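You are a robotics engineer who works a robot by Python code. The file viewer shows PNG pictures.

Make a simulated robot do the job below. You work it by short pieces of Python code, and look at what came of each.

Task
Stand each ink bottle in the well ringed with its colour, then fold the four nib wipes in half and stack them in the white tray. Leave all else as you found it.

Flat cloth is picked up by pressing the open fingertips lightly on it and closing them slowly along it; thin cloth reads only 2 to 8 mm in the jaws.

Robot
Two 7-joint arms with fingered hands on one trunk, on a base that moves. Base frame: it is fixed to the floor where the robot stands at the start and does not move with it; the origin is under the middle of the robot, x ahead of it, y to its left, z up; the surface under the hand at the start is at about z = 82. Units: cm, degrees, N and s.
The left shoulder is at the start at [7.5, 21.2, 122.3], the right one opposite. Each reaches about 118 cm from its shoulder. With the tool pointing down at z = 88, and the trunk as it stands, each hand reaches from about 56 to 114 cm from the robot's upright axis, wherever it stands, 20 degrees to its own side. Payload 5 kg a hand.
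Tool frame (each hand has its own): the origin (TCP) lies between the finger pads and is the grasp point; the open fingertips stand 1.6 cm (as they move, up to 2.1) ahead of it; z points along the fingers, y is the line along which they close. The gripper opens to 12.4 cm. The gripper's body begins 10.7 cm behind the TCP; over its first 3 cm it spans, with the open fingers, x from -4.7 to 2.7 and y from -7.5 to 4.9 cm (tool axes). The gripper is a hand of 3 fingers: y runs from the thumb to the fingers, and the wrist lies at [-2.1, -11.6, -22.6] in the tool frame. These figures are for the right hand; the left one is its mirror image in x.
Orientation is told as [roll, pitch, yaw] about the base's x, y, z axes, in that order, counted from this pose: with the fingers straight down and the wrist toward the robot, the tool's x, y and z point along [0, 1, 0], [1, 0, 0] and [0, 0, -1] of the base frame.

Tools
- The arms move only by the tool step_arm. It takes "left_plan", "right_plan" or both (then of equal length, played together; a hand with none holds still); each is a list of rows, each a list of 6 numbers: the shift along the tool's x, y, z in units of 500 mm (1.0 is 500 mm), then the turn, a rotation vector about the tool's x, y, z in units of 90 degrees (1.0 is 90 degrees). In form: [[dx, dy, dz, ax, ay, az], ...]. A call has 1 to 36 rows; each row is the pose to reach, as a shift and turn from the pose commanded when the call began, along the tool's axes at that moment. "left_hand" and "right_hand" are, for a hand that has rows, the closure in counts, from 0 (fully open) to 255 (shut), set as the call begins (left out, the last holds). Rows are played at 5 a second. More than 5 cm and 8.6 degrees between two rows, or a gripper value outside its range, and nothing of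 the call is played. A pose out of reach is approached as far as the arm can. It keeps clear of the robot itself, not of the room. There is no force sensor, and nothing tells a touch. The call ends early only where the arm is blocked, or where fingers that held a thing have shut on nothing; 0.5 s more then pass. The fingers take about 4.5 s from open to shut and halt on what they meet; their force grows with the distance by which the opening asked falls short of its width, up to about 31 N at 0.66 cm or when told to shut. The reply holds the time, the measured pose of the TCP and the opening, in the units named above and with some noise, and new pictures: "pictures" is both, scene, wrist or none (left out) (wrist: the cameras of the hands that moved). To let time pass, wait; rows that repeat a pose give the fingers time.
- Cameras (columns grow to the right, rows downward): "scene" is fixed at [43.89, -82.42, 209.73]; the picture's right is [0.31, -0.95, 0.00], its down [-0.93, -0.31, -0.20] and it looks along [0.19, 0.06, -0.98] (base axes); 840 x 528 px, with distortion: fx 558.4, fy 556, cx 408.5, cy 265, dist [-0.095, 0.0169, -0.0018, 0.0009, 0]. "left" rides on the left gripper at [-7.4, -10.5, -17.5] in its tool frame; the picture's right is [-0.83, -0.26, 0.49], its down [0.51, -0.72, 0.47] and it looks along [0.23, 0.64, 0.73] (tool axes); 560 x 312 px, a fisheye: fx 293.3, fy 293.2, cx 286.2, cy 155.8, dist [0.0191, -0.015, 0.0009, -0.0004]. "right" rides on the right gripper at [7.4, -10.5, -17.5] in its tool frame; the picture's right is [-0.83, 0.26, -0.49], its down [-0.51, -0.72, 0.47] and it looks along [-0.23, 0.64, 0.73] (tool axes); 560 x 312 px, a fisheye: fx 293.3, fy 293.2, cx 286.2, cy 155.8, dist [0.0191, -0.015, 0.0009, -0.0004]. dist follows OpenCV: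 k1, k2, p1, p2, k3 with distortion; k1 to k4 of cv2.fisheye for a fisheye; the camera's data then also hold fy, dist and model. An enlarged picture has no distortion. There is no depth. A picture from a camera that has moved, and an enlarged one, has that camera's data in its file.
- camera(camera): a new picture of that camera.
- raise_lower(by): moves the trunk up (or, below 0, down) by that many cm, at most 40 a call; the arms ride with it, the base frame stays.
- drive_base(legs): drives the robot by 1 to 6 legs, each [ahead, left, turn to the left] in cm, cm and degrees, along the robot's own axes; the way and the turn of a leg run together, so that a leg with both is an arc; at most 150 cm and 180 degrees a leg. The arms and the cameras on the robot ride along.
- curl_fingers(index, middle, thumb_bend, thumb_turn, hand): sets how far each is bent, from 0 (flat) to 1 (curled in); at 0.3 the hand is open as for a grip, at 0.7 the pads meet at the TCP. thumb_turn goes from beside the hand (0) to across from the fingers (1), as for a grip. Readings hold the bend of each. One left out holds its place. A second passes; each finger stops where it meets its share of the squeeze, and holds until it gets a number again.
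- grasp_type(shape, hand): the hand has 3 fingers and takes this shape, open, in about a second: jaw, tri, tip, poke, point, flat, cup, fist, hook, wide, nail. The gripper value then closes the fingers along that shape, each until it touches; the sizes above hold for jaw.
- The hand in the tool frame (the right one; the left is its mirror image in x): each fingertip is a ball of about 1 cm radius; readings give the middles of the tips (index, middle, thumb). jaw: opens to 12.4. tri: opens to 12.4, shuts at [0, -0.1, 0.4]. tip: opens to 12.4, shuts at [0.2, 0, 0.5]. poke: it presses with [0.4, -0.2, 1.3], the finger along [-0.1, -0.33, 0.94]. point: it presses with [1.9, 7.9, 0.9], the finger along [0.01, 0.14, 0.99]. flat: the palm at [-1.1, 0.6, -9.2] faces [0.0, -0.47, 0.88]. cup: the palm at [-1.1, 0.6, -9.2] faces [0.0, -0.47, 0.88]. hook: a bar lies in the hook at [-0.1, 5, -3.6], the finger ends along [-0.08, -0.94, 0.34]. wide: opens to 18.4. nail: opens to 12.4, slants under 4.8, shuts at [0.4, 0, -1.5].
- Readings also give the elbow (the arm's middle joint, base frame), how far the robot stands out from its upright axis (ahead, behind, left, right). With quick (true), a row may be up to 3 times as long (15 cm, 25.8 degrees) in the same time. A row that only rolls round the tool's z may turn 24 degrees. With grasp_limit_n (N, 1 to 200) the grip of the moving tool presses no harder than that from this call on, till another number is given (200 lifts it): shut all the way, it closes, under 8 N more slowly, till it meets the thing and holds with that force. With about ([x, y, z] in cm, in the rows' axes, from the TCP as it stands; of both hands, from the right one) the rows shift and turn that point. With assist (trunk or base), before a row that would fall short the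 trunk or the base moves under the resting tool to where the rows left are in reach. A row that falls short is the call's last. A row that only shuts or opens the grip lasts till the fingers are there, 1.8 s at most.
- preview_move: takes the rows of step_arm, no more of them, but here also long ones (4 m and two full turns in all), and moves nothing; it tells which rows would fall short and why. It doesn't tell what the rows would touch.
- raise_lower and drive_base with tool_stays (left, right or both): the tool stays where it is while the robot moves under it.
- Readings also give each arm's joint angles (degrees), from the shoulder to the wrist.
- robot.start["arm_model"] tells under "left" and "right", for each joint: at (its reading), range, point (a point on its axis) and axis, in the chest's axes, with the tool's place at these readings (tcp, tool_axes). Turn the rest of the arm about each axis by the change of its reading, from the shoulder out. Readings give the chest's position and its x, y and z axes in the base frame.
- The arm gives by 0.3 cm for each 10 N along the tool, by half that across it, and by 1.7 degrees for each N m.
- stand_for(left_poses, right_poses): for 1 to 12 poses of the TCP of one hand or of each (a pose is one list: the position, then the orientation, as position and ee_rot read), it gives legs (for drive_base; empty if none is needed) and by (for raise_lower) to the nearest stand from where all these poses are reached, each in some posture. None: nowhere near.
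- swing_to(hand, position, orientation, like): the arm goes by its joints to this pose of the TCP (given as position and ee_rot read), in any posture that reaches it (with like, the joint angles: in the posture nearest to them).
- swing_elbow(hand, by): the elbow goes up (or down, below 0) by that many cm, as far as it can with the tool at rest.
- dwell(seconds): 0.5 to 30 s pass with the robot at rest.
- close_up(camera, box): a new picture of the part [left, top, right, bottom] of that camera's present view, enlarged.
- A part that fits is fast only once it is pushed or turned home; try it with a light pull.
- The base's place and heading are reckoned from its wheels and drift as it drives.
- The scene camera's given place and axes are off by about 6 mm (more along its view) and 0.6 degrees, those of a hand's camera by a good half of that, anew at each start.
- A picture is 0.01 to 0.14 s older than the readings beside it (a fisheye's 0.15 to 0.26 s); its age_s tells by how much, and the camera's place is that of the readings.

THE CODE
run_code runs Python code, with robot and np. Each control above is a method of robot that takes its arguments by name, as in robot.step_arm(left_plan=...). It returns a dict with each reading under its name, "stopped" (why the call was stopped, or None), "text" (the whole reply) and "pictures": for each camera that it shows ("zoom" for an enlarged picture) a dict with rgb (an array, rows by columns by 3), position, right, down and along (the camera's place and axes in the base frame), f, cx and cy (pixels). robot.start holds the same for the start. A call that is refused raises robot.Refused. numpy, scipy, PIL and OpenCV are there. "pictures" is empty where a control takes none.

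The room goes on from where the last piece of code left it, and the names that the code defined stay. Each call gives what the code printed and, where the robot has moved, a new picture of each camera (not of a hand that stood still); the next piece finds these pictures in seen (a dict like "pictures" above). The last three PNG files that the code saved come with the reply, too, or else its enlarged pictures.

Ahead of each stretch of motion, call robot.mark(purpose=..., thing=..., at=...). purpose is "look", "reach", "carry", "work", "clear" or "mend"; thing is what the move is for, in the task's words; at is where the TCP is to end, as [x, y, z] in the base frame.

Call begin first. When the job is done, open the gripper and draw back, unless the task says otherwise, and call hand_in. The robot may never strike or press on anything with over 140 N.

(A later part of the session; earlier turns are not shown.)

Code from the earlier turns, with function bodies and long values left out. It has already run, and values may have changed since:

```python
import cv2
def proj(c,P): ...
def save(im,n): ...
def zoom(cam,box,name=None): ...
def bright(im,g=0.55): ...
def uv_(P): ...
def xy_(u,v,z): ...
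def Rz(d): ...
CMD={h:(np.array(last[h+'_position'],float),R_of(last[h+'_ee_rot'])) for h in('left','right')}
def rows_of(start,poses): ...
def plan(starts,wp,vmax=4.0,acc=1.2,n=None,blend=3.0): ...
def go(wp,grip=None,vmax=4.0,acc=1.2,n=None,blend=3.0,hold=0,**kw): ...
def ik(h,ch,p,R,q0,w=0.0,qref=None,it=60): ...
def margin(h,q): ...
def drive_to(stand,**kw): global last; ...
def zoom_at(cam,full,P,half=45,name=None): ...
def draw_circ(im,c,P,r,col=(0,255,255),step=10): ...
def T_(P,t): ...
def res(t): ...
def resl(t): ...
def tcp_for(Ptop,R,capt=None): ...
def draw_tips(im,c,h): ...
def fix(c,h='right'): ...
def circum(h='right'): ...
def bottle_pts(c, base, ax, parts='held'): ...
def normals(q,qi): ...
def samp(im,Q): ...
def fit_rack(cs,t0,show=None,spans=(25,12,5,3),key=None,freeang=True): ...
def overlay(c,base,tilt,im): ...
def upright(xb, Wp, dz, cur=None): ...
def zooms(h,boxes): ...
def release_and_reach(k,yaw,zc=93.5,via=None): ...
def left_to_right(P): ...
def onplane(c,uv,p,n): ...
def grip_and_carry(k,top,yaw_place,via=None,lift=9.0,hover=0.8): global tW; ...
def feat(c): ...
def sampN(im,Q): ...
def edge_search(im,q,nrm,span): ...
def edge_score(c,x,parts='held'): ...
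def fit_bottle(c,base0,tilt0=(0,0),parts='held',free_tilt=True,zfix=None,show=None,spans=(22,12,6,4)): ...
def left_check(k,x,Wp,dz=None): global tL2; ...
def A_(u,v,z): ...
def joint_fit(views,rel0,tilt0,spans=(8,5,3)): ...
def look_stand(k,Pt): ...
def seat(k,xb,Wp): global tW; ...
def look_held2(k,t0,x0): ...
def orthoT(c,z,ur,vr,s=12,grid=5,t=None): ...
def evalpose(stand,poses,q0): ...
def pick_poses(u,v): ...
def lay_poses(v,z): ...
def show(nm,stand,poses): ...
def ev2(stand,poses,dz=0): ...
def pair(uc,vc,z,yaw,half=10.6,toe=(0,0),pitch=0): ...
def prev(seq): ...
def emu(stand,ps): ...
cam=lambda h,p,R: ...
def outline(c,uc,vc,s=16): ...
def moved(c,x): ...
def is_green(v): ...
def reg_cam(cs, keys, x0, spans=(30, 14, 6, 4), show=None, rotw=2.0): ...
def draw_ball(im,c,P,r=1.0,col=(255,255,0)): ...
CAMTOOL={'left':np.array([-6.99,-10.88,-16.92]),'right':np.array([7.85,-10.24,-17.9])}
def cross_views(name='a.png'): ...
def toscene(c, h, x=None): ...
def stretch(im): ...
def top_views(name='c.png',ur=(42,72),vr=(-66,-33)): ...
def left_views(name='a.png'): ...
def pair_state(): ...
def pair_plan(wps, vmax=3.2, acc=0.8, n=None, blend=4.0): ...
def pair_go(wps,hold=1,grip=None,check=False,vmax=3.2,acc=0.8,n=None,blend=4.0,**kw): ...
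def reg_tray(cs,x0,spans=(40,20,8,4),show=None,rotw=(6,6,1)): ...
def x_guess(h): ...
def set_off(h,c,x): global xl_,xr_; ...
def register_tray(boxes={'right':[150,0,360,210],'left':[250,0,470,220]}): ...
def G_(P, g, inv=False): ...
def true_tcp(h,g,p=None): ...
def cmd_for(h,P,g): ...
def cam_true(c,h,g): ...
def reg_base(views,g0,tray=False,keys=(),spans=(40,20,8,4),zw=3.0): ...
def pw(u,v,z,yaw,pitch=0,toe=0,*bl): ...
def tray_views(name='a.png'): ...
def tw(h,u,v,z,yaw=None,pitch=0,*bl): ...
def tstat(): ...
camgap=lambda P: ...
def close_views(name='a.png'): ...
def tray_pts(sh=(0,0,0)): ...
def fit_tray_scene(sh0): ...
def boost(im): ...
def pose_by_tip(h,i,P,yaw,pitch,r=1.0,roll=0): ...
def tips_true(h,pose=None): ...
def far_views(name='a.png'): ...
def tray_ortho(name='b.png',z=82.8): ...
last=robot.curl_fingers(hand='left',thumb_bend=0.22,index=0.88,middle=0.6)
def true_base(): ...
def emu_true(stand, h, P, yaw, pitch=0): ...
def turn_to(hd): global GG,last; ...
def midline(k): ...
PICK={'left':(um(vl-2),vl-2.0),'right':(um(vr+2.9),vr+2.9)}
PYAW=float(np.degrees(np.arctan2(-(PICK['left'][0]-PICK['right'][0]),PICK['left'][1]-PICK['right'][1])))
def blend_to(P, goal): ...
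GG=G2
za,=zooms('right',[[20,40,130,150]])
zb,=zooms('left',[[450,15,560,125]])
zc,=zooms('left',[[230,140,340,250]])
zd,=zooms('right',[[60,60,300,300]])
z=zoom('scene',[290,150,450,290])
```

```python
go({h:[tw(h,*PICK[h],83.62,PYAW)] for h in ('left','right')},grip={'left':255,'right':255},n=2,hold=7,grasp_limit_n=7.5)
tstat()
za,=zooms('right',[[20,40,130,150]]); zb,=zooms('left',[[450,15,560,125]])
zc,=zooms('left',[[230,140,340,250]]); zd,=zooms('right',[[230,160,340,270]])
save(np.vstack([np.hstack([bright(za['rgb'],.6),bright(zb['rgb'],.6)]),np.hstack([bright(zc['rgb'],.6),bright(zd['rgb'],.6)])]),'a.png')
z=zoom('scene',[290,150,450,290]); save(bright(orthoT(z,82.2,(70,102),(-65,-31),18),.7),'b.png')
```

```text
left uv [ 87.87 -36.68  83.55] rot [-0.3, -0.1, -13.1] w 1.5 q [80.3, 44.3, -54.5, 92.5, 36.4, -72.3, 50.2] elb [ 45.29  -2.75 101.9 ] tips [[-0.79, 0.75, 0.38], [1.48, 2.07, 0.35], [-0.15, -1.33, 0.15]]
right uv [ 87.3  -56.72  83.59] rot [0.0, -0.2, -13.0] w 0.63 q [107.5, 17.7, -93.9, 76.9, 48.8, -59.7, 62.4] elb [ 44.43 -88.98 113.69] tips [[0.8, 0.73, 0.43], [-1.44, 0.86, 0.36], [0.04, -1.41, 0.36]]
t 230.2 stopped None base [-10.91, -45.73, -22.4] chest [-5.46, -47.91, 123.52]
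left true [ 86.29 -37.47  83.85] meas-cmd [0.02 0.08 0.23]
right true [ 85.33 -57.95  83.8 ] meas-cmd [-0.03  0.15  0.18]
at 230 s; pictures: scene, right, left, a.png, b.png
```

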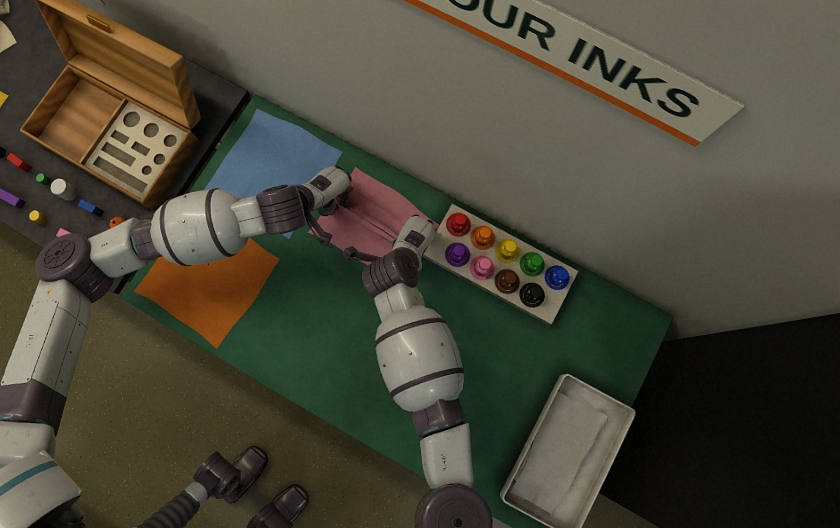

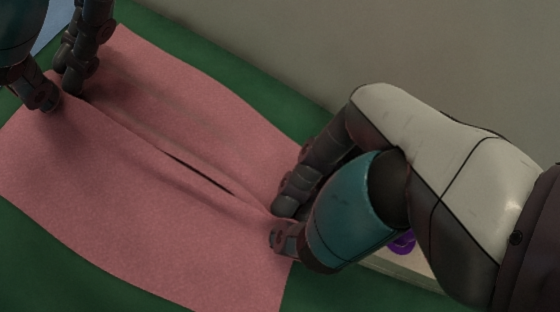

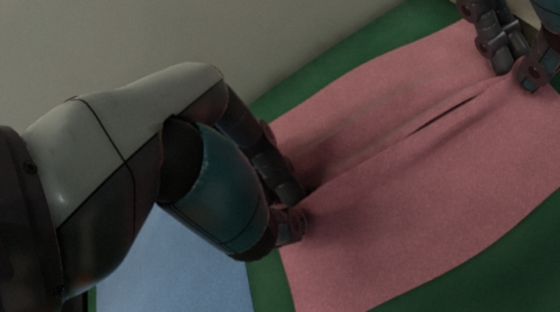

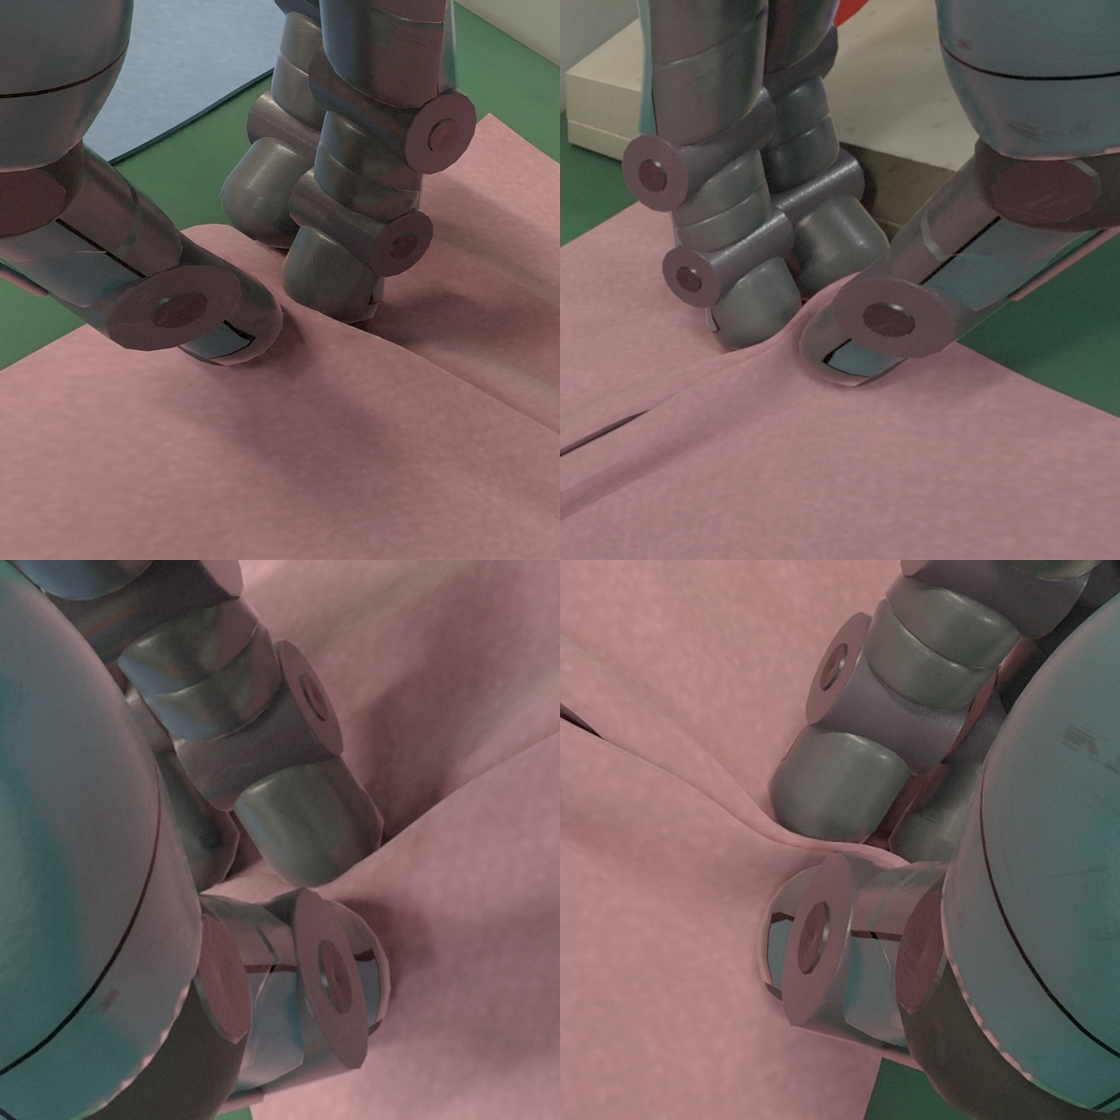

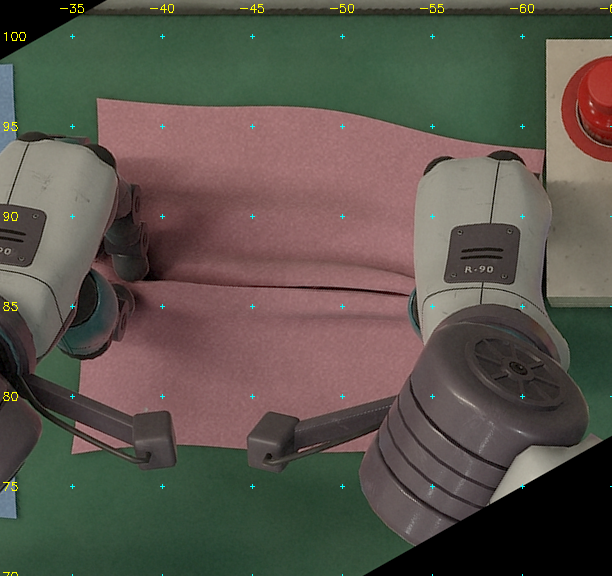

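```python
go({h:[tw(h,*PICK[h],83.62,PYAW)] for h in ('left','right')},grip={'left':255,'right':255},n=1,hold=3,grasp_limit_n=16)
go({h:[tw(h,*PICK[h],86.2,PYAW)] for h in ('left','right')},vmax=0.8,acc=0.4,hold=1)
tstat()
def four():
    za,=zooms('right',[[10,40,140,170]]); zb,=zooms('left',[[430,15,560,145]])
    zc,=zooms('left',[[220,140,350,270]]); zd,=zooms('right',[[220,160,350,290]])
    save(np.vstack([np.hstack([bright(za['rgb'],.6),bright(zb['rgb'],.6)]),np.hstack([bright(zc['rgb'],.6),bright(zd['rgb'],.6)])]),'a.png')
four()
```

```text
left uv [ 87.83 -36.74  83.6 ] rot [-0.3, -0.1, -13.1] w 0.96 q [80.3, 44.3, -54.5, 92.6, 36.5, -72.3, 50.2] elb [ 45.29  -2.75 101.9 ] tips [[-0.79, 0.75, 0.38], [1.55, 1.51, 0.3], [-0.07, -1.11, 0.21]]
right uv [ 87.29 -56.75  83.71] rot [0.1, -0.3, -13.0] w 0.06 q [107.6, 17.7, -93.9, 76.9, 48.7, -59.7, 62.4] elb [ 44.43 -88.98 113.69] tips [[0.76, 0.62, 0.48], [-1.5, 0.72, 0.37], [-0.01, -1.25, 0.27]]
t 231.5 stopped None base [-10.91, -45.73, -22.4] chest [-5.49, -47.92, 123.52]
left uv [ 87.87 -36.6   85.86] rot [-0.2, 0.1, -13.1] w 0.75 q [81.5, 44.6, -53.7, 93.5, 37.6, -74.4, 49.6] elb [ 45.68  -2.56 102.7 ] tips [[-0.79, 0.83, 0.55], [1.46, 1.3, 0.3], [-0.05, -1.02, 0.24]]
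right uv [ 87.38 -56.7   86.05] rot [0.1, -0.2, -13.1] w 0.0 q [109.4, 18.0, -93.7, 77.9, 50.4, -60.9, 62.1] elb [ 44.62 -89.34 115.21] tips [[0.89, 0.5, 0.44], [-1.49, 0.47, 0.42], [0.09, -1.35, 0.27]]
t 233.0 stopped None base [-10.91, -45.73, -22.4] chest [-5.37, -47.95, 123.52]
left true [ 86.3  -37.38  86.16] meas-cmd [ 0.04  0.16 -0.04]
right true [ 85.41 -57.92  86.26] meas-cmd [0.05 0.16 0.06]
at 233 s; pictures: scene, right, left, a.png
```

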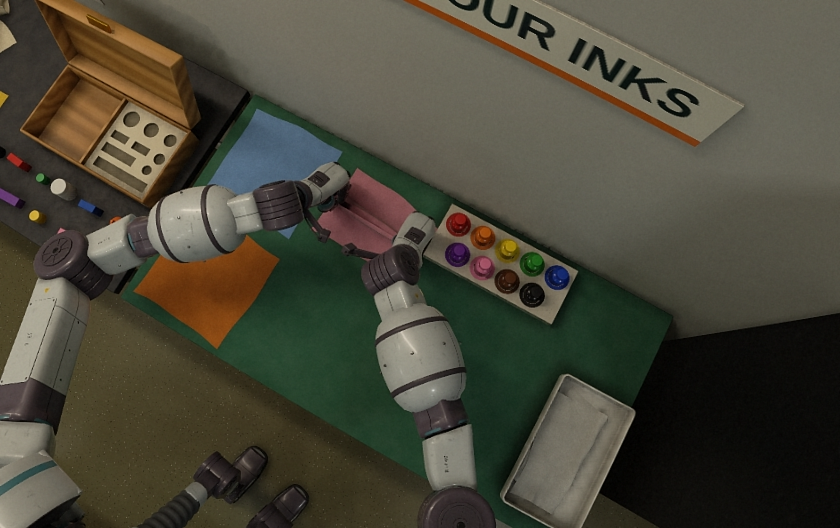

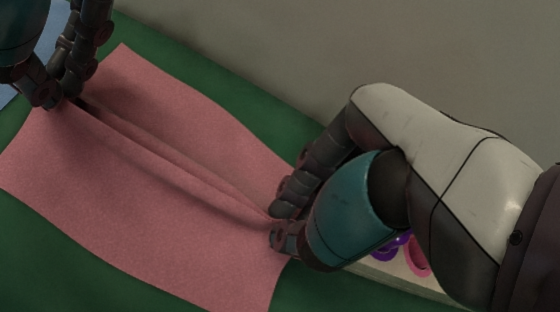

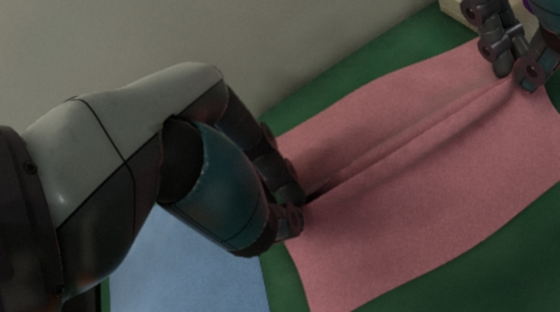

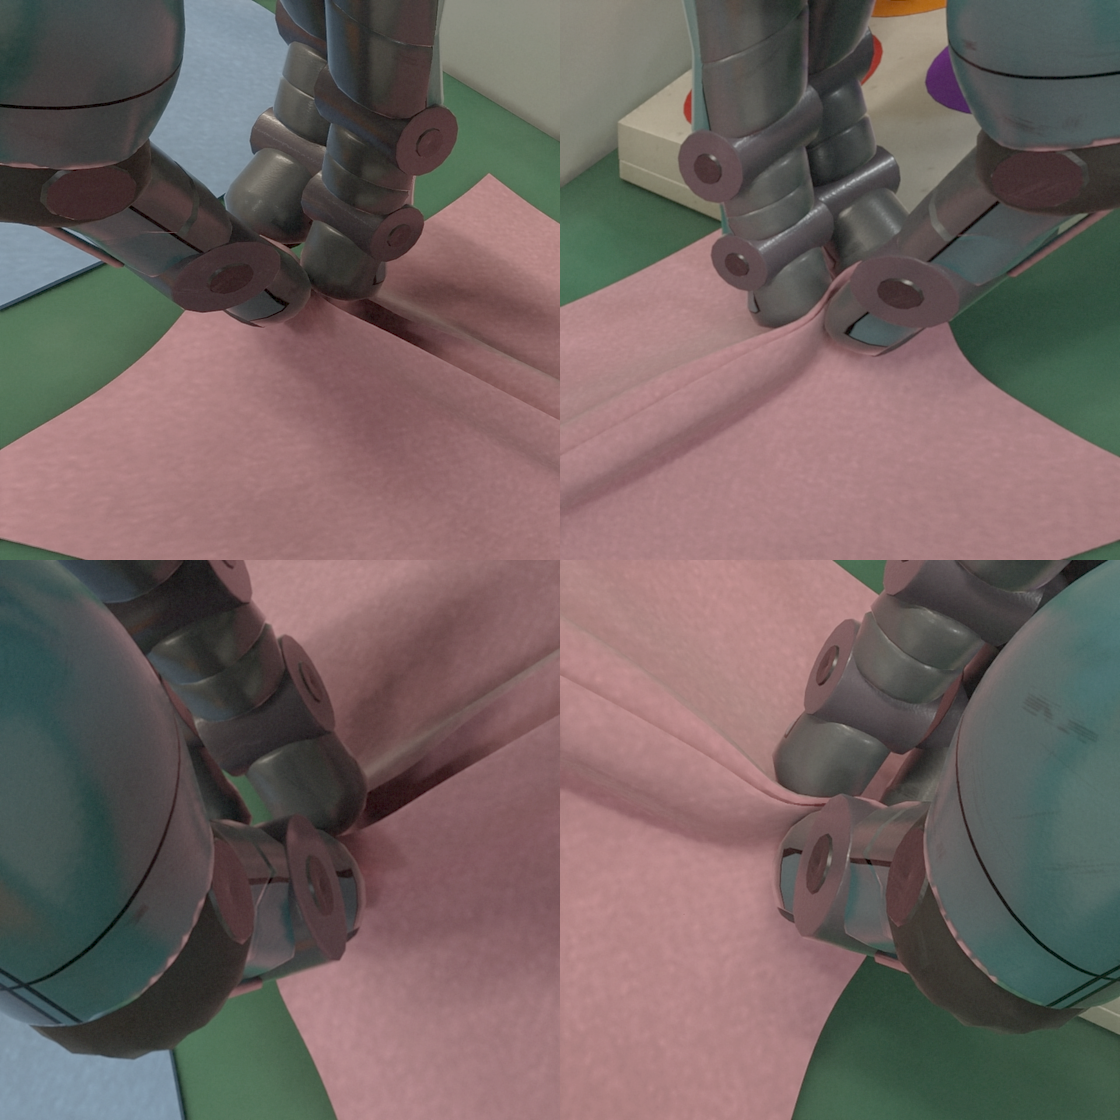

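```python
z=zoom('scene',[290,150,450,290]); A=bright(orthoT(z,82.2,(70,102),(-65,-31),18),.7)
cr=cam_true(zooms('right',[[0,20,220,240]])[0],'right',GG); cl=cam_true(zooms('left',[[220,92,440,312]])[0],'left',GG)
save(A,'b.png')
def drawline(c,pts,col=(0,255,255)):
    im=bright(c['rgb'],.6)
    for p in proj(c,np.array(pts)): cv2.circle(im,(int(round(p[0])),int(round(p[1]))),2,col,-1)
    return im
pts=[xy_(u,v,82.2) for u in range(76,99,2) for v in (-35,-37)]
save(np.hstack([drawline(cr,pts),drawline(cl,pts)]),'a.png')
print(midline('pink')[0](-36),midline('pink')[0](-60))
```

```text
86.2992633341836 85.17068625769015
at 233 s; pictures: b.png, a.png
```

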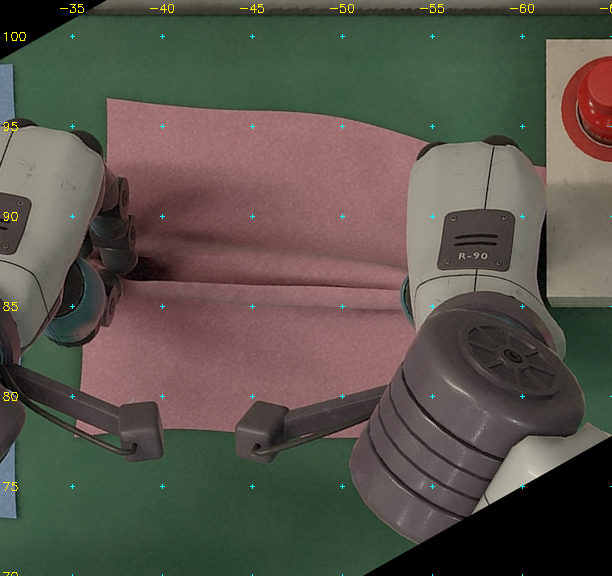

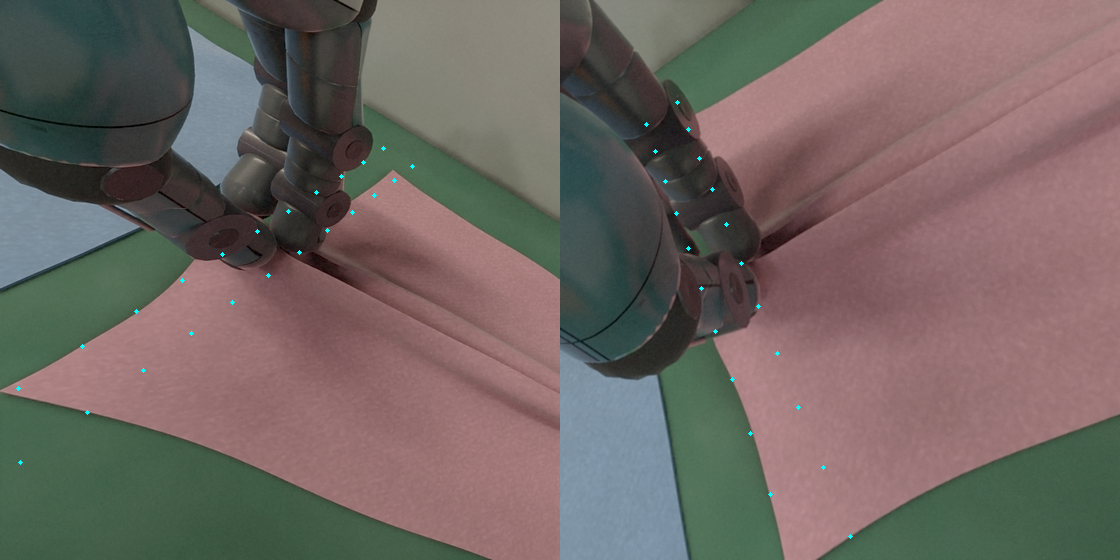

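```python
robot.mark(purpose='mend',thing='pink nib wipe',at=list(map(float,tw('left',86.8,-37.8,86.6,PYAW)[0])))
go({'left':[tw('left',86.8,-37.8,86.8,PYAW)],'right':[tw('right',85.5,-57.2,90.5,PYAW)]},grip={'left':150},n=8,hold=2)
tstat()
def look2(name='b.png',box=(290,150,450,290),ur=(70,102),vr=(-65,-31)):
    z=zoom('scene',list(box)); save(bright(orthoT(z,82.2,ur,vr,18),.7),name)
look2()
cr=cam_true(zooms('right',[[0,60,252,312]])[0],'right',GG); cl=cam_true(zooms('left',[[220,92,440,312]])[0],'left',GG)
save(np.hstack([drawline(cr,pts),drawline(cl,pts)]),'a.png')
```

```text
left uv [ 88.27 -36.88  86.49] rot [-0.3, 0.1, -13.1] w 5.03 q [82.3, 44.1, -53.5, 93.0, 37.8, -74.9, 49.2] elb [ 46.05  -3.   102.81] tips [[-0.91, 3.54, 0.54], [1.62, 3.43, 0.49], [0.17, -3.75, 0.36]]
right uv [ 87.52 -55.86  90.32] rot [0.0, -0.1, -13.1] w 0.0 q [112.1, 17.7, -92.5, 78.9, 52.9, -63.6, 61.4] elb [ 44.99 -89.18 117.31] tips [[0.89, 0.5, 0.44], [-1.49, 0.47, 0.42], [0.09, -1.35, 0.27]]
t 235.1 stopped None base [-10.91, -45.73, -22.4] chest [-5.36, -47.95, 123.43]
left true [ 86.7  -37.67  86.79] meas-cmd [-0.08  0.15 -0.01]
right true [ 85.56 -57.08  90.53] meas-cmd [0.08 0.11 0.03]
at 235 s; pictures: scene, right, left, b.png, a.png
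```

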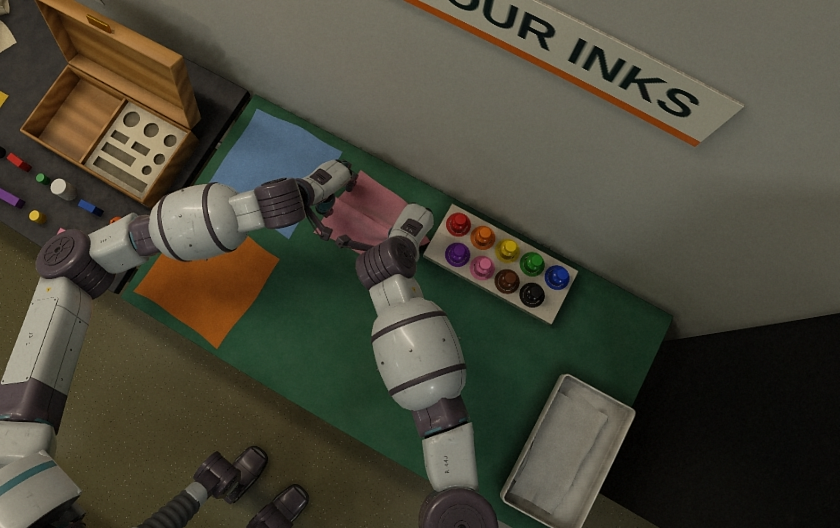

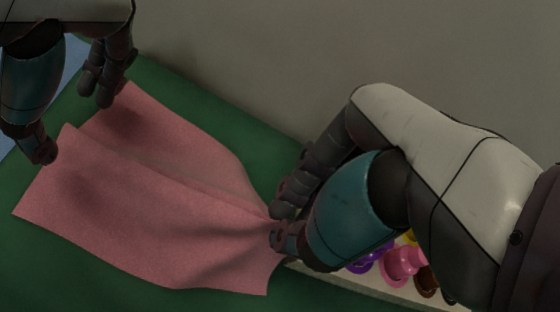

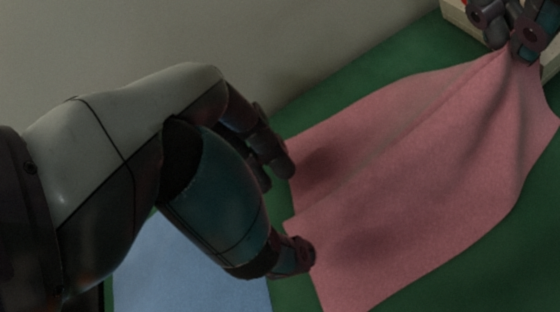

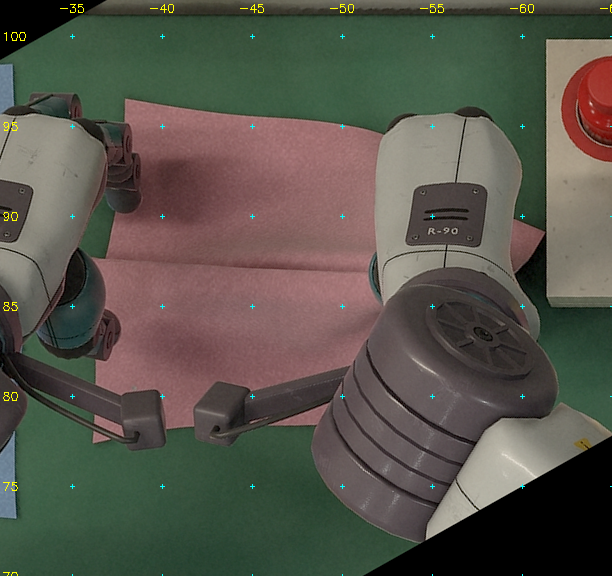

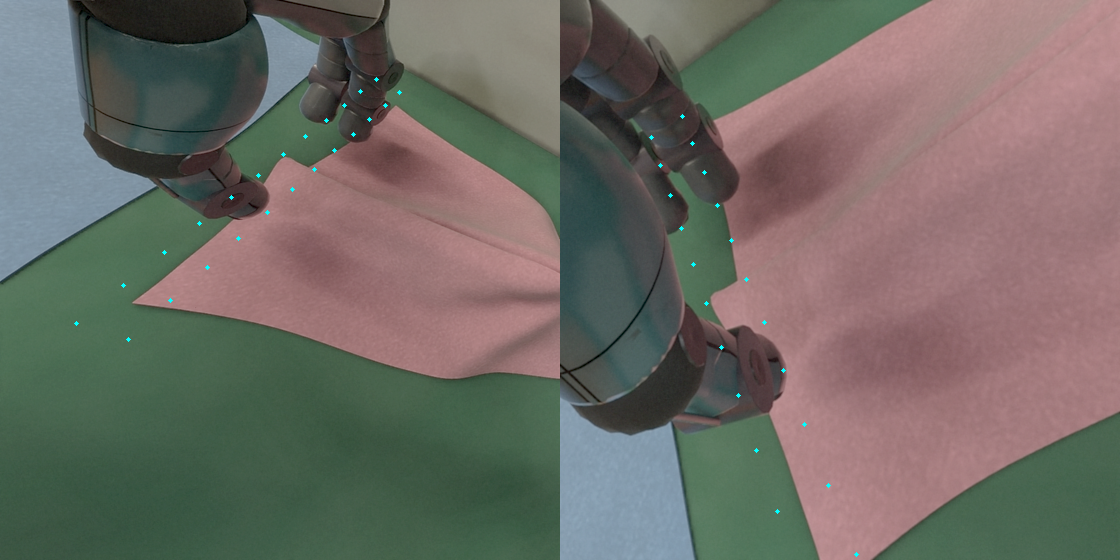

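```python
cr=cam_true(zooms('right',[[30,90,200,260]])[0],'right',GG)
im=bright(cr['rgb'],.7); im=boost(im) if False else im
im=cv2.resize(im,(1120,1120),interpolation=cv2.INTER_CUBIC)
for hh,col in ((82.3,(255,255,0)),(83.3,(0,255,255)),(84.3,(0,255,0)),(85.3,(255,255,255))):
    for v in range(-36,-52,-2):
        u=87.7-(−0 if False else 0) if False else 87.7+(v+37)*0.06-0.22*(hh-82.2)
        p=proj(cr,np.array([xy_(u,v,hh)]))[0]*2; cv2.circle(im,(int(p[0]),int(p[1])),3,col,-1)
save(im,'a.png')
```

```text
Traceback (most recent call last):
  File "code96", line 6
    u=87.7-(−0 if False else 0) if False else 87.7+(v+37)*0.06-0.22*(hh-82.2)
            ^
SyntaxError: invalid character '−' (U+2212)
at 235 s; pictures: none, as the robot has not moved
```

```python
cr=cam_true(zooms('right',[[30,90,200,260]])[0],'right',GG)
im=bright(cr['rgb'],.7)
im=cv2.resize(im,(1120,1120),interpolation=cv2.INTER_CUBIC)
for hh,col in ((82.3,(255,255,0)),(83.3,(0,255,255)),(84.3,(0,255,0)),(85.3,(255,255,255))):
    for v in range(-36,-52,-2):
        u=87.7+(v+37)*0.06-0.22*(hh-82.2)
        p=proj(cr,np.array([xy_(u,v,hh)]))[0]*2; cv2.circle(im,(int(p[0]),int(p[1])),3,col,-1)
save(im,'a.png')
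```

```text
at 235 s; pictures: a.png
```

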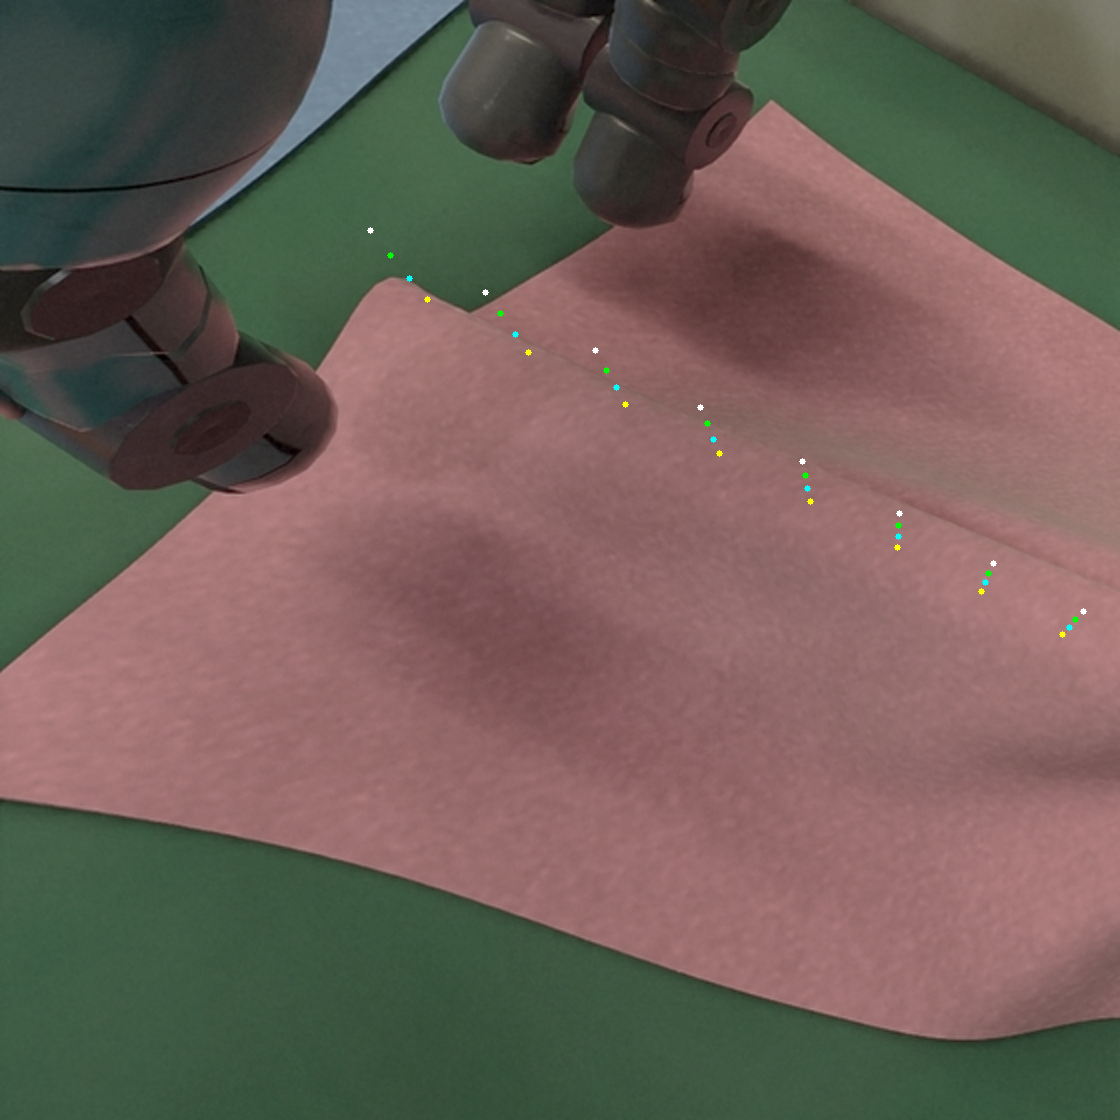

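```python
go({'right':[tw('right',85.6,-56.6,93.6,PYAW)]},n=5,hold=1)
tstat(); look2()
def ridge_view(u0=87.7,box=[30,110,220,300]):
    cr=cam_true(zooms('right',[box])[0],'right',GG)
    im=cv2.resize(bright(cr['rgb'],.7),(1120,1120),interpolation=cv2.INTER_CUBIC)
    for hh,col in ((82.3,(255,255,0)),(83.3,(0,255,255)),(84.3,(0,255,0)),(85.3,(255,255,255))):
        for v in range(-36,-52,-2):
            u=u0+(v+37)*0.06-0.22*(hh-82.2)
            p=proj(cr,np.array([xy_(u,v,hh)]))[0]*2; cv2.circle(im,(int(p[0]),int(p[1])),3,col,-1)
    save(im,'a.png')
ridge_view()
```

```text
right uv [ 87.57 -55.24  93.4 ] rot [0.0, -0.2, -13.1] w 0.0 q [113.6, 17.4, -91.0, 79.3, 54.3, -65.8, 60.6] elb [ 45.25 -88.89 118.61] tips [[0.89, 0.5, 0.44], [-1.49, 0.47, 0.42], [0.09, -1.35, 0.27]]
t 236.8 stopped None base [-10.91, -45.73, -22.4] chest [-5.37, -47.93, 123.43]
left true [ 86.69 -37.66  86.78] meas-cmd [-0.08  0.16 -0.02]
right true [ 85.62 -56.47  93.61] meas-cmd [0.05 0.12 0.01]
at 237 s; pictures: scene, right, b.png, a.png
```

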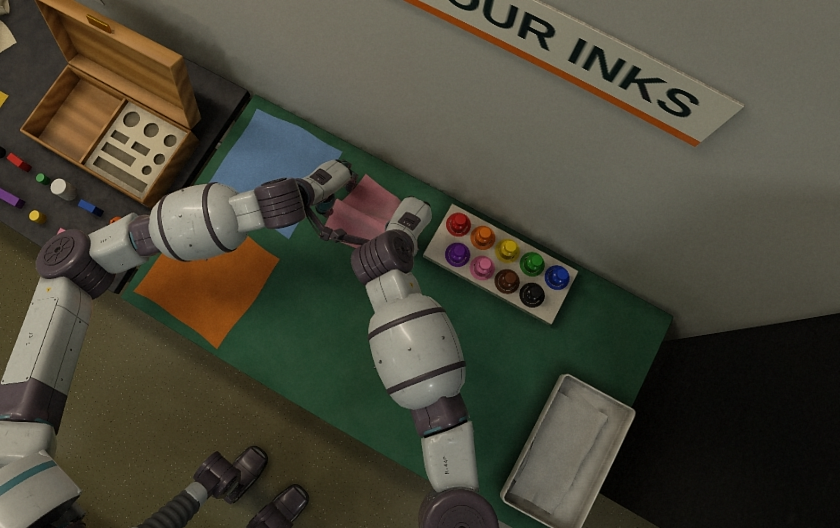

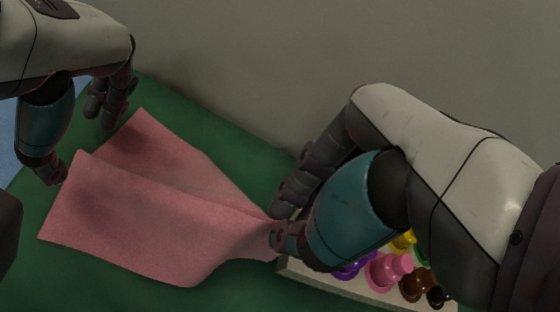

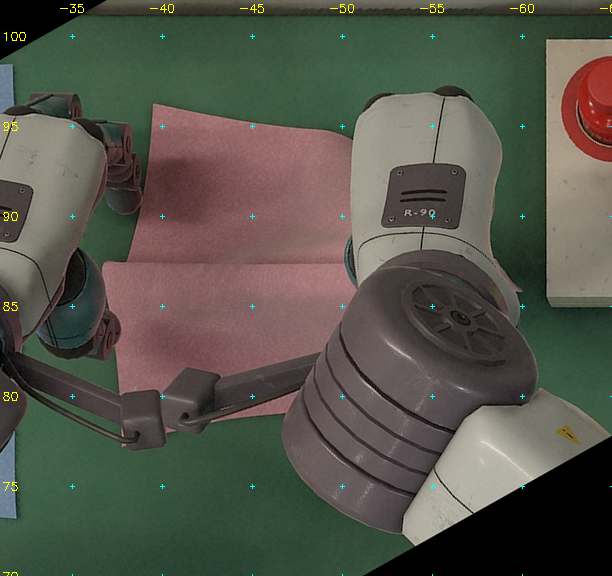

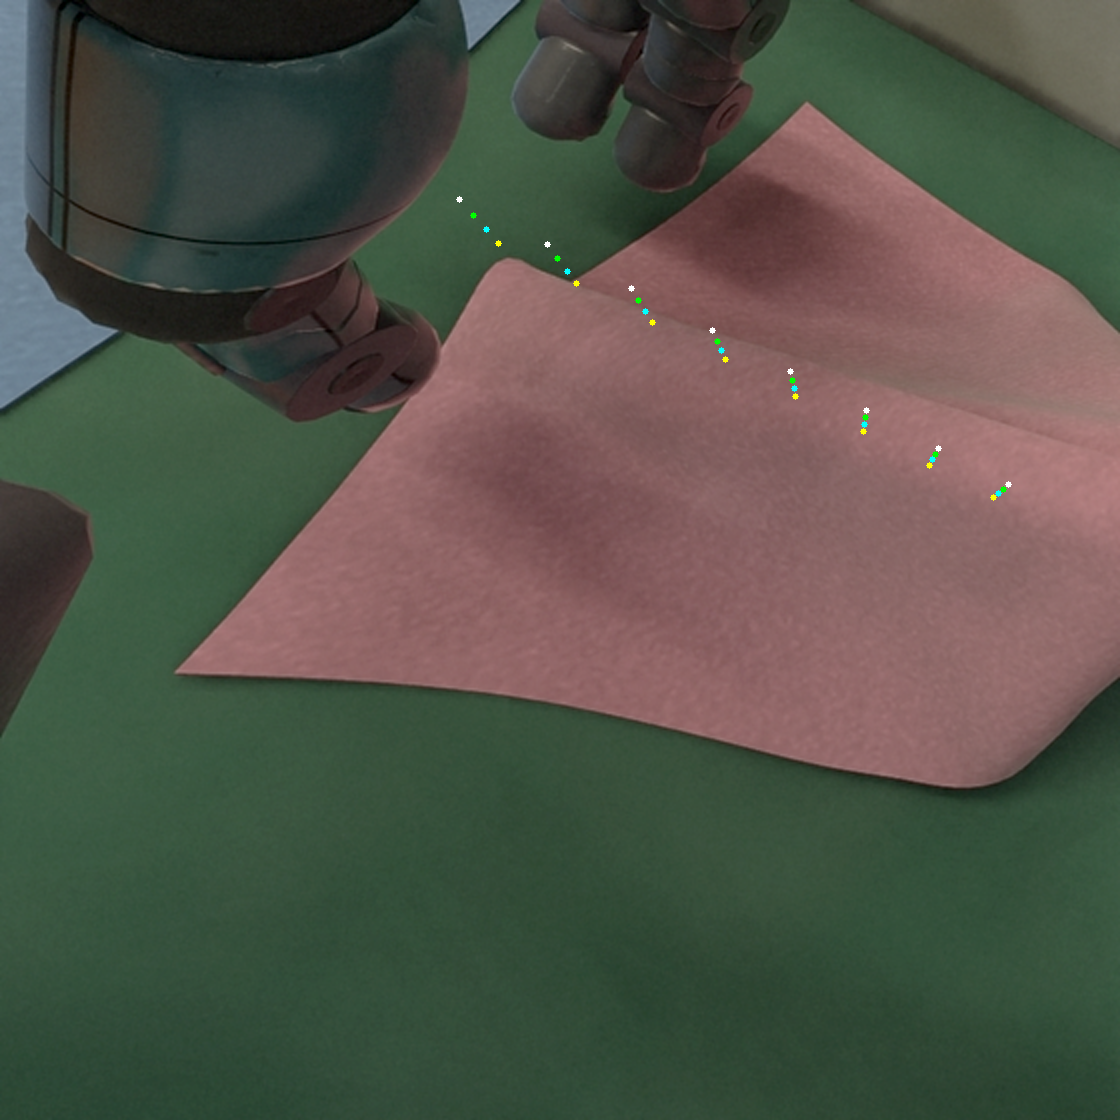

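```python
robot.mark(purpose='mend',thing='pink nib wipe',at=list(map(float,tw('right',85.6,-58.1,85.0,PYAW)[0])))
go({'right':[tw('right',84.6,-57.6,90.6,PYAW),tw('right',85.6,-58.15,85.0,PYAW)],'left':[tw('left',79.5,-38.2,87.0,PYAW)]},vmax=1.6,acc=0.5,hold=1)
tstat(); look2()
za,=zooms('right',[[0,40,312,312]]); zb,=zooms('left',[[248,0,560,312]])
save(np.hstack([cv2.resize(bright(za['rgb'],.7),(560,560)),bright(zb['rgb'],.7)]),'a.png')
```

```text
right uv [ 87.61 -56.89  84.75] rot [0.0, -0.1, -12.6] w 0.0 q [108.8, 17.9, -94.0, 77.0, 50.2, -59.8, 61.4] elb [ 44.56 -89.13 114.49] tips [[0.89, 0.5, 0.44], [-1.49, 0.47, 0.42], [0.09, -1.35, 0.27]]
left uv [ 81.01 -37.39  86.66] rot [-0.3, 0.1, -13.1] w 5.02 q [78.5, 48.5, -53.3, 105.4, 36.5, -79.1, 55.9] elb [ 43.35   0.34 102.41] tips [[-0.91, 3.54, 0.54], [1.62, 3.43, 0.49], [0.17, -3.75, 0.36]]
t 239.1 stopped None base [-10.91, -45.73, -22.4] chest [-5.38, -47.95, 123.38]
left true [ 79.43 -38.07  86.96] meas-cmd [-0.05  0.14 -0.04]
right true [ 85.64 -58.11  84.96] meas-cmd [ 0.05  0.03 -0.04]
at 239 s; pictures: scene, right, left, b.png, a.png
```

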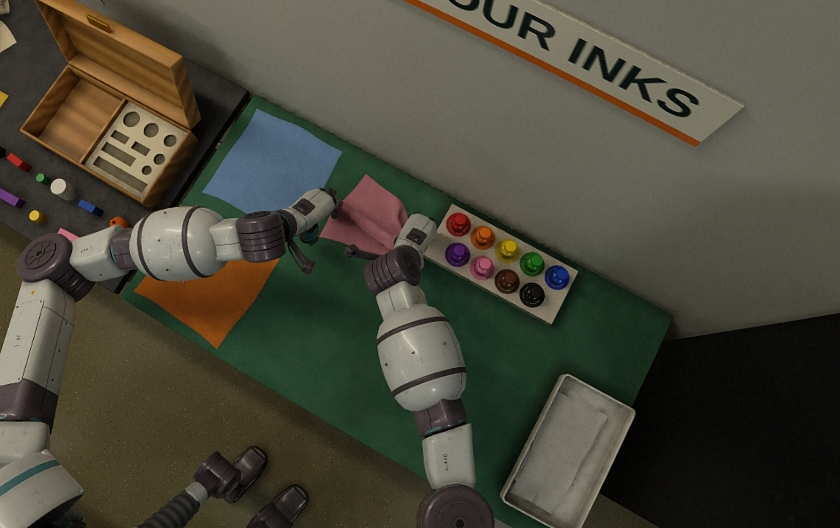

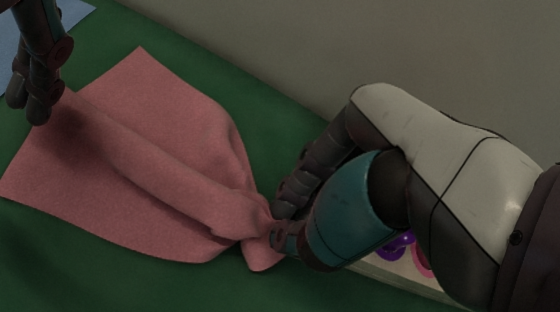

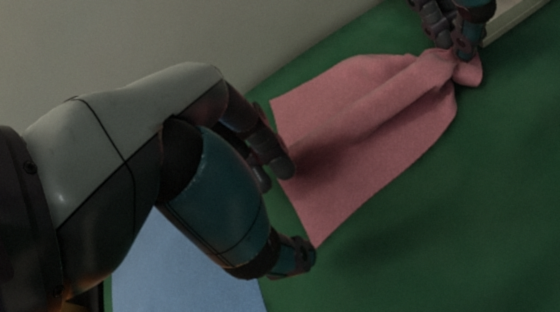

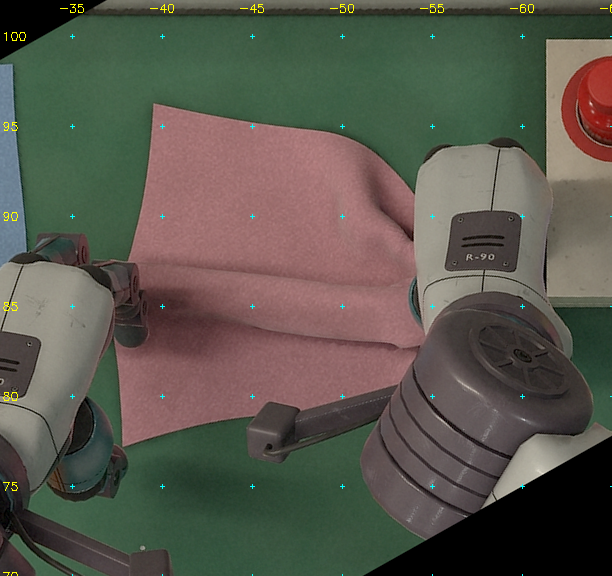

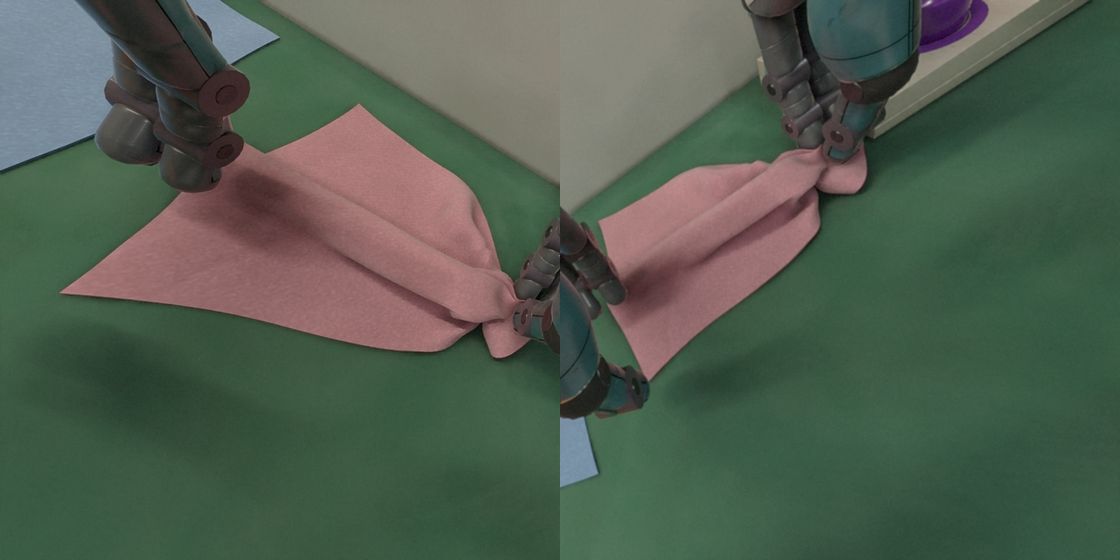

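```python
za,=zooms('right',[[60,70,300,310]]); zb,=zooms('left',[[330,10,500,180]])
def clahe(im):
    lab=cv2.cvtColor(np.ascontiguousarray(im),cv2.COLOR_RGB2LAB); lab[...,0]=cv2.createCLAHE(4,(4,4)).apply(cv2.GaussianBlur(lab[...,0],(0,0),1.2)); return cv2.cvtColor(lab,cv2.COLOR_LAB2RGB)
save(np.hstack([clahe(za['rgb']),clahe(zb['rgb'])]),'a.png')
z=zoom('scene',[315,165,435,265]); save(clahe(z['rgb']),'b.png')
```

```text
at 239 s; pictures: a.png, b.png
```

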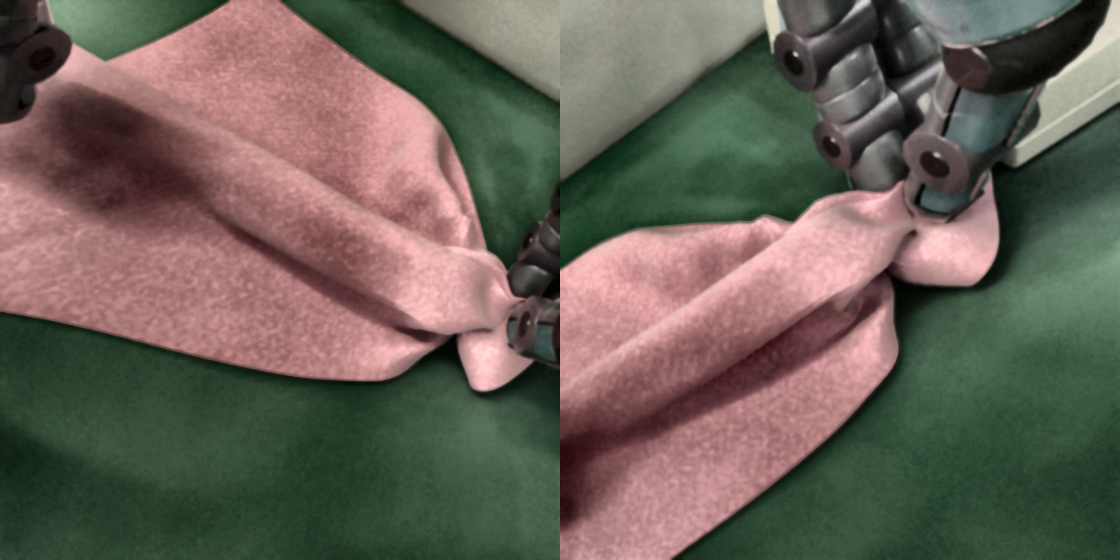

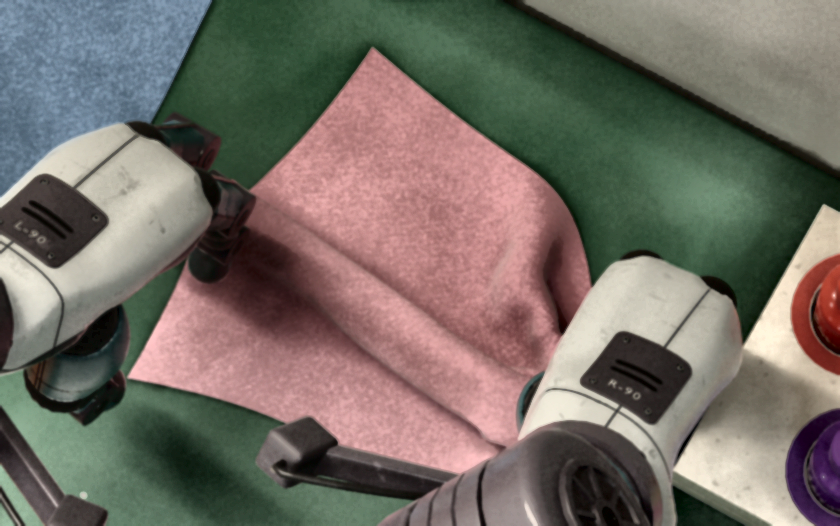

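```python
def chest_now():
    r=robot.camera(camera='scene')
    return r
print([k for k in last.keys()])
```

```text
['stopped', 'text', 'time_s', 'left_position', 'left_ee_rot', 'left_grip_width', 'left_shape', 'left_bend', 'left_fingertips', 'left_joint angles', 'left_elbow', 'right_position', 'right_ee_rot', 'right_grip_width', 'right_shape', 'right_bend', 'right_fingertips', 'right_joint angles', 'right_elbow', "left joints allow a turn about the tool's z of", "right joints allow a turn about the tool's z of", 'trunk travel left (down, up)', 'robot x, y, heading', 'stands out', 'chest position', 'chest axes', 'pictures']
at 239 s; pictures: none, as the robot has not moved
```

```python
ch=(np.array(last['chest position']),np.array(last['chest axes']).T)
q_now={h:np.array(last[h+'_joint angles']) for h in ('left','right')}
for h in q_now:
    q,e,pts=ik(h,ch,*CMD[h],q_now[h]); print(h,q.round(),round(e,2),uv_(pts[3]))
def follow(h,poses,q0,w=0.1):
    q=q0.copy(); out=[]
    for p,R in poses:
        q,e,pts=ik(h,ch,p,R,q,w=0.0,it=30); out.append((q.copy(),e,pts))
    return out
for h,uvs,yaws in (('left',(93.3,-42),(-60,-75,-90,-100)),('right',(79.8,-40.5),(-30,-45,-60,-75,-90))):
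    for y in yaws:
        P=plan(CMD,{h:[tw(h,*uvs,90,y),tw(h,*uvs,83.6,y)]})
        o=follow(h,P[h],q_now[h]); q,e,pts=o[-1]
        t=robot.preview_move(**{h+'_plan':rows_of(CMD[h],P[h])})['text']
        p,R=P[h][-1]
        print(h,y,q.round(),'e',round(max(x[1] for x in o),1),'m',round(margin(h,q)),'elb',uv_(pts[3]).round(),'wr',uv_(pts[5]).round(),'cam',uv_(p+R@CAMTOOL[h]).round(),t[:200].replace('\n',' '))
```

```text
left [ 79.  48. -53. 105.  36. -80.  56.] 0.0 [ 43.49   0.11 102.41]
right [109.  18. -94.  77.  50. -60.  62.] 0.0 [ 44.55 -89.15 114.47]
left -60 [ 90.  34. -54.  62.  80. -62. -33.] e 0.0 m 53 elb [ 51. -11. 105.] wr [ 91. -30. 106.] cam [ 83. -35. 100.] every row is in reach left fingertips at the last pose, as now bent (base frame): [[85.5, -62.3, 82.8], [87.8, -61.5, 82.8], [84.0, -55.2, 82.9]]
left -75 [ 92.  31. -54.  53.  88. -69. -54.] e 0.0 m 46 elb [ 53. -13. 106.] wr [ 94. -29. 106.] cam [ 85. -33. 100.] every row is in reach left fingertips at the last pose, as now bent (base frame): [[84.5, -62.3, 82.8], [87.0, -62.1, 82.8], [84.9, -55.0, 82.9]]
left -90 [ 96.  26. -54.  41.  93. -78. -73.] e 0.0 m 37 elb [ 54. -17. 107.] wr [ 97. -30. 106.] cam [ 88. -30. 100.] every row is in reach left fingertips at the last pose, as now bent (base frame): [[83.6, -62.0, 82.8], [86.1, -62.5, 82.8], [85.9, -55.1, 82.9]]
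left -100 [ 99.  22. -55.  31.  95. -85. -86.] e 0.0 m 29 elb [ 56. -21. 109.] wr [ 99. -30. 106.] cam [ 90. -29. 100.] every row is in reach left fingertips at the last pose, as now bent (base frame): [[83.1, -61.7, 82.8], [85.4, -62.6, 82.8], [86.5, -55.3, 82.9]]
right -30 [107.  -2. -95.  73.  43. -86.  98.] e 0.0 m 21 elb [ 48. -73. 112.] wr [ 70. -36. 106.] cam [ 76. -28. 101.] right hand would fall short: row 5, 6, 7, 8, 9, 10, 11 (row 5: the arm would meet the other arm; short by 0.6 cm and 1.0 degrees; the last pose is in reach with the trunk moved by -10.0 cm; with assis
right -45 [106.  -6. -94.  67.  44. -94. 108.] e 0.0 m 17 elb [ 48. -70. 112.] wr [ 72. -33. 106.] cam [ 80. -27. 101.] right hand would fall short: row 8, 9, 10, 11, 12, 13 (row 8: the arm would meet the other arm; short by 2.5 cm and 5.0 degrees; the last pose is in reach with the trunk moved by -10.0 cm; with assist
right -60 [ 105.  -10.  -92.   59.   46. -101.  117.] e 0.0 m 13 elb [ 48. -66. 111.] wr [ 74. -31. 106.] cam [ 83. -27. 101.] right hand would fall short: row 8, 9, 10, 11, 12, 13, 14 (row 8: the arm would meet the other arm; short by 1.8 cm and 5.0 degrees; the last pose is in reach with the trunk moved by -10.0 cm; with as
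right -75 [ 104.  -15.  -90.   50.   47. -107.  125.] e 0.0 m 8 elb [ 48. -62. 111.] wr [ 76. -29. 106.] cam [ 86. -27. 101.] right hand would fall short: row 8, 9, 10, 11, 12, 13, 14, 15, 16 (row 8: the arm would meet the other arm; short by 1.5 cm and 6.0 degrees; the last pose is in reach with the trunk moved by -10.0 cm;
right -90 [ 103.  -21.  -87.   37.   49. -111.  133.] e 0.0 m 2 elb [ 47. -58. 111.] wr [ 79. -28. 106.] cam [ 89. -29. 101.] right hand would fall short: row 9, 10, 11, 12, 13, 14, 15, 16, 17, 18 (row 9: the arm would meet the other arm; short by 1.1 cm and 5.0 degrees; the last pose is in reach with the trunk moved by -20.
at 239 s; pictures: scene
```

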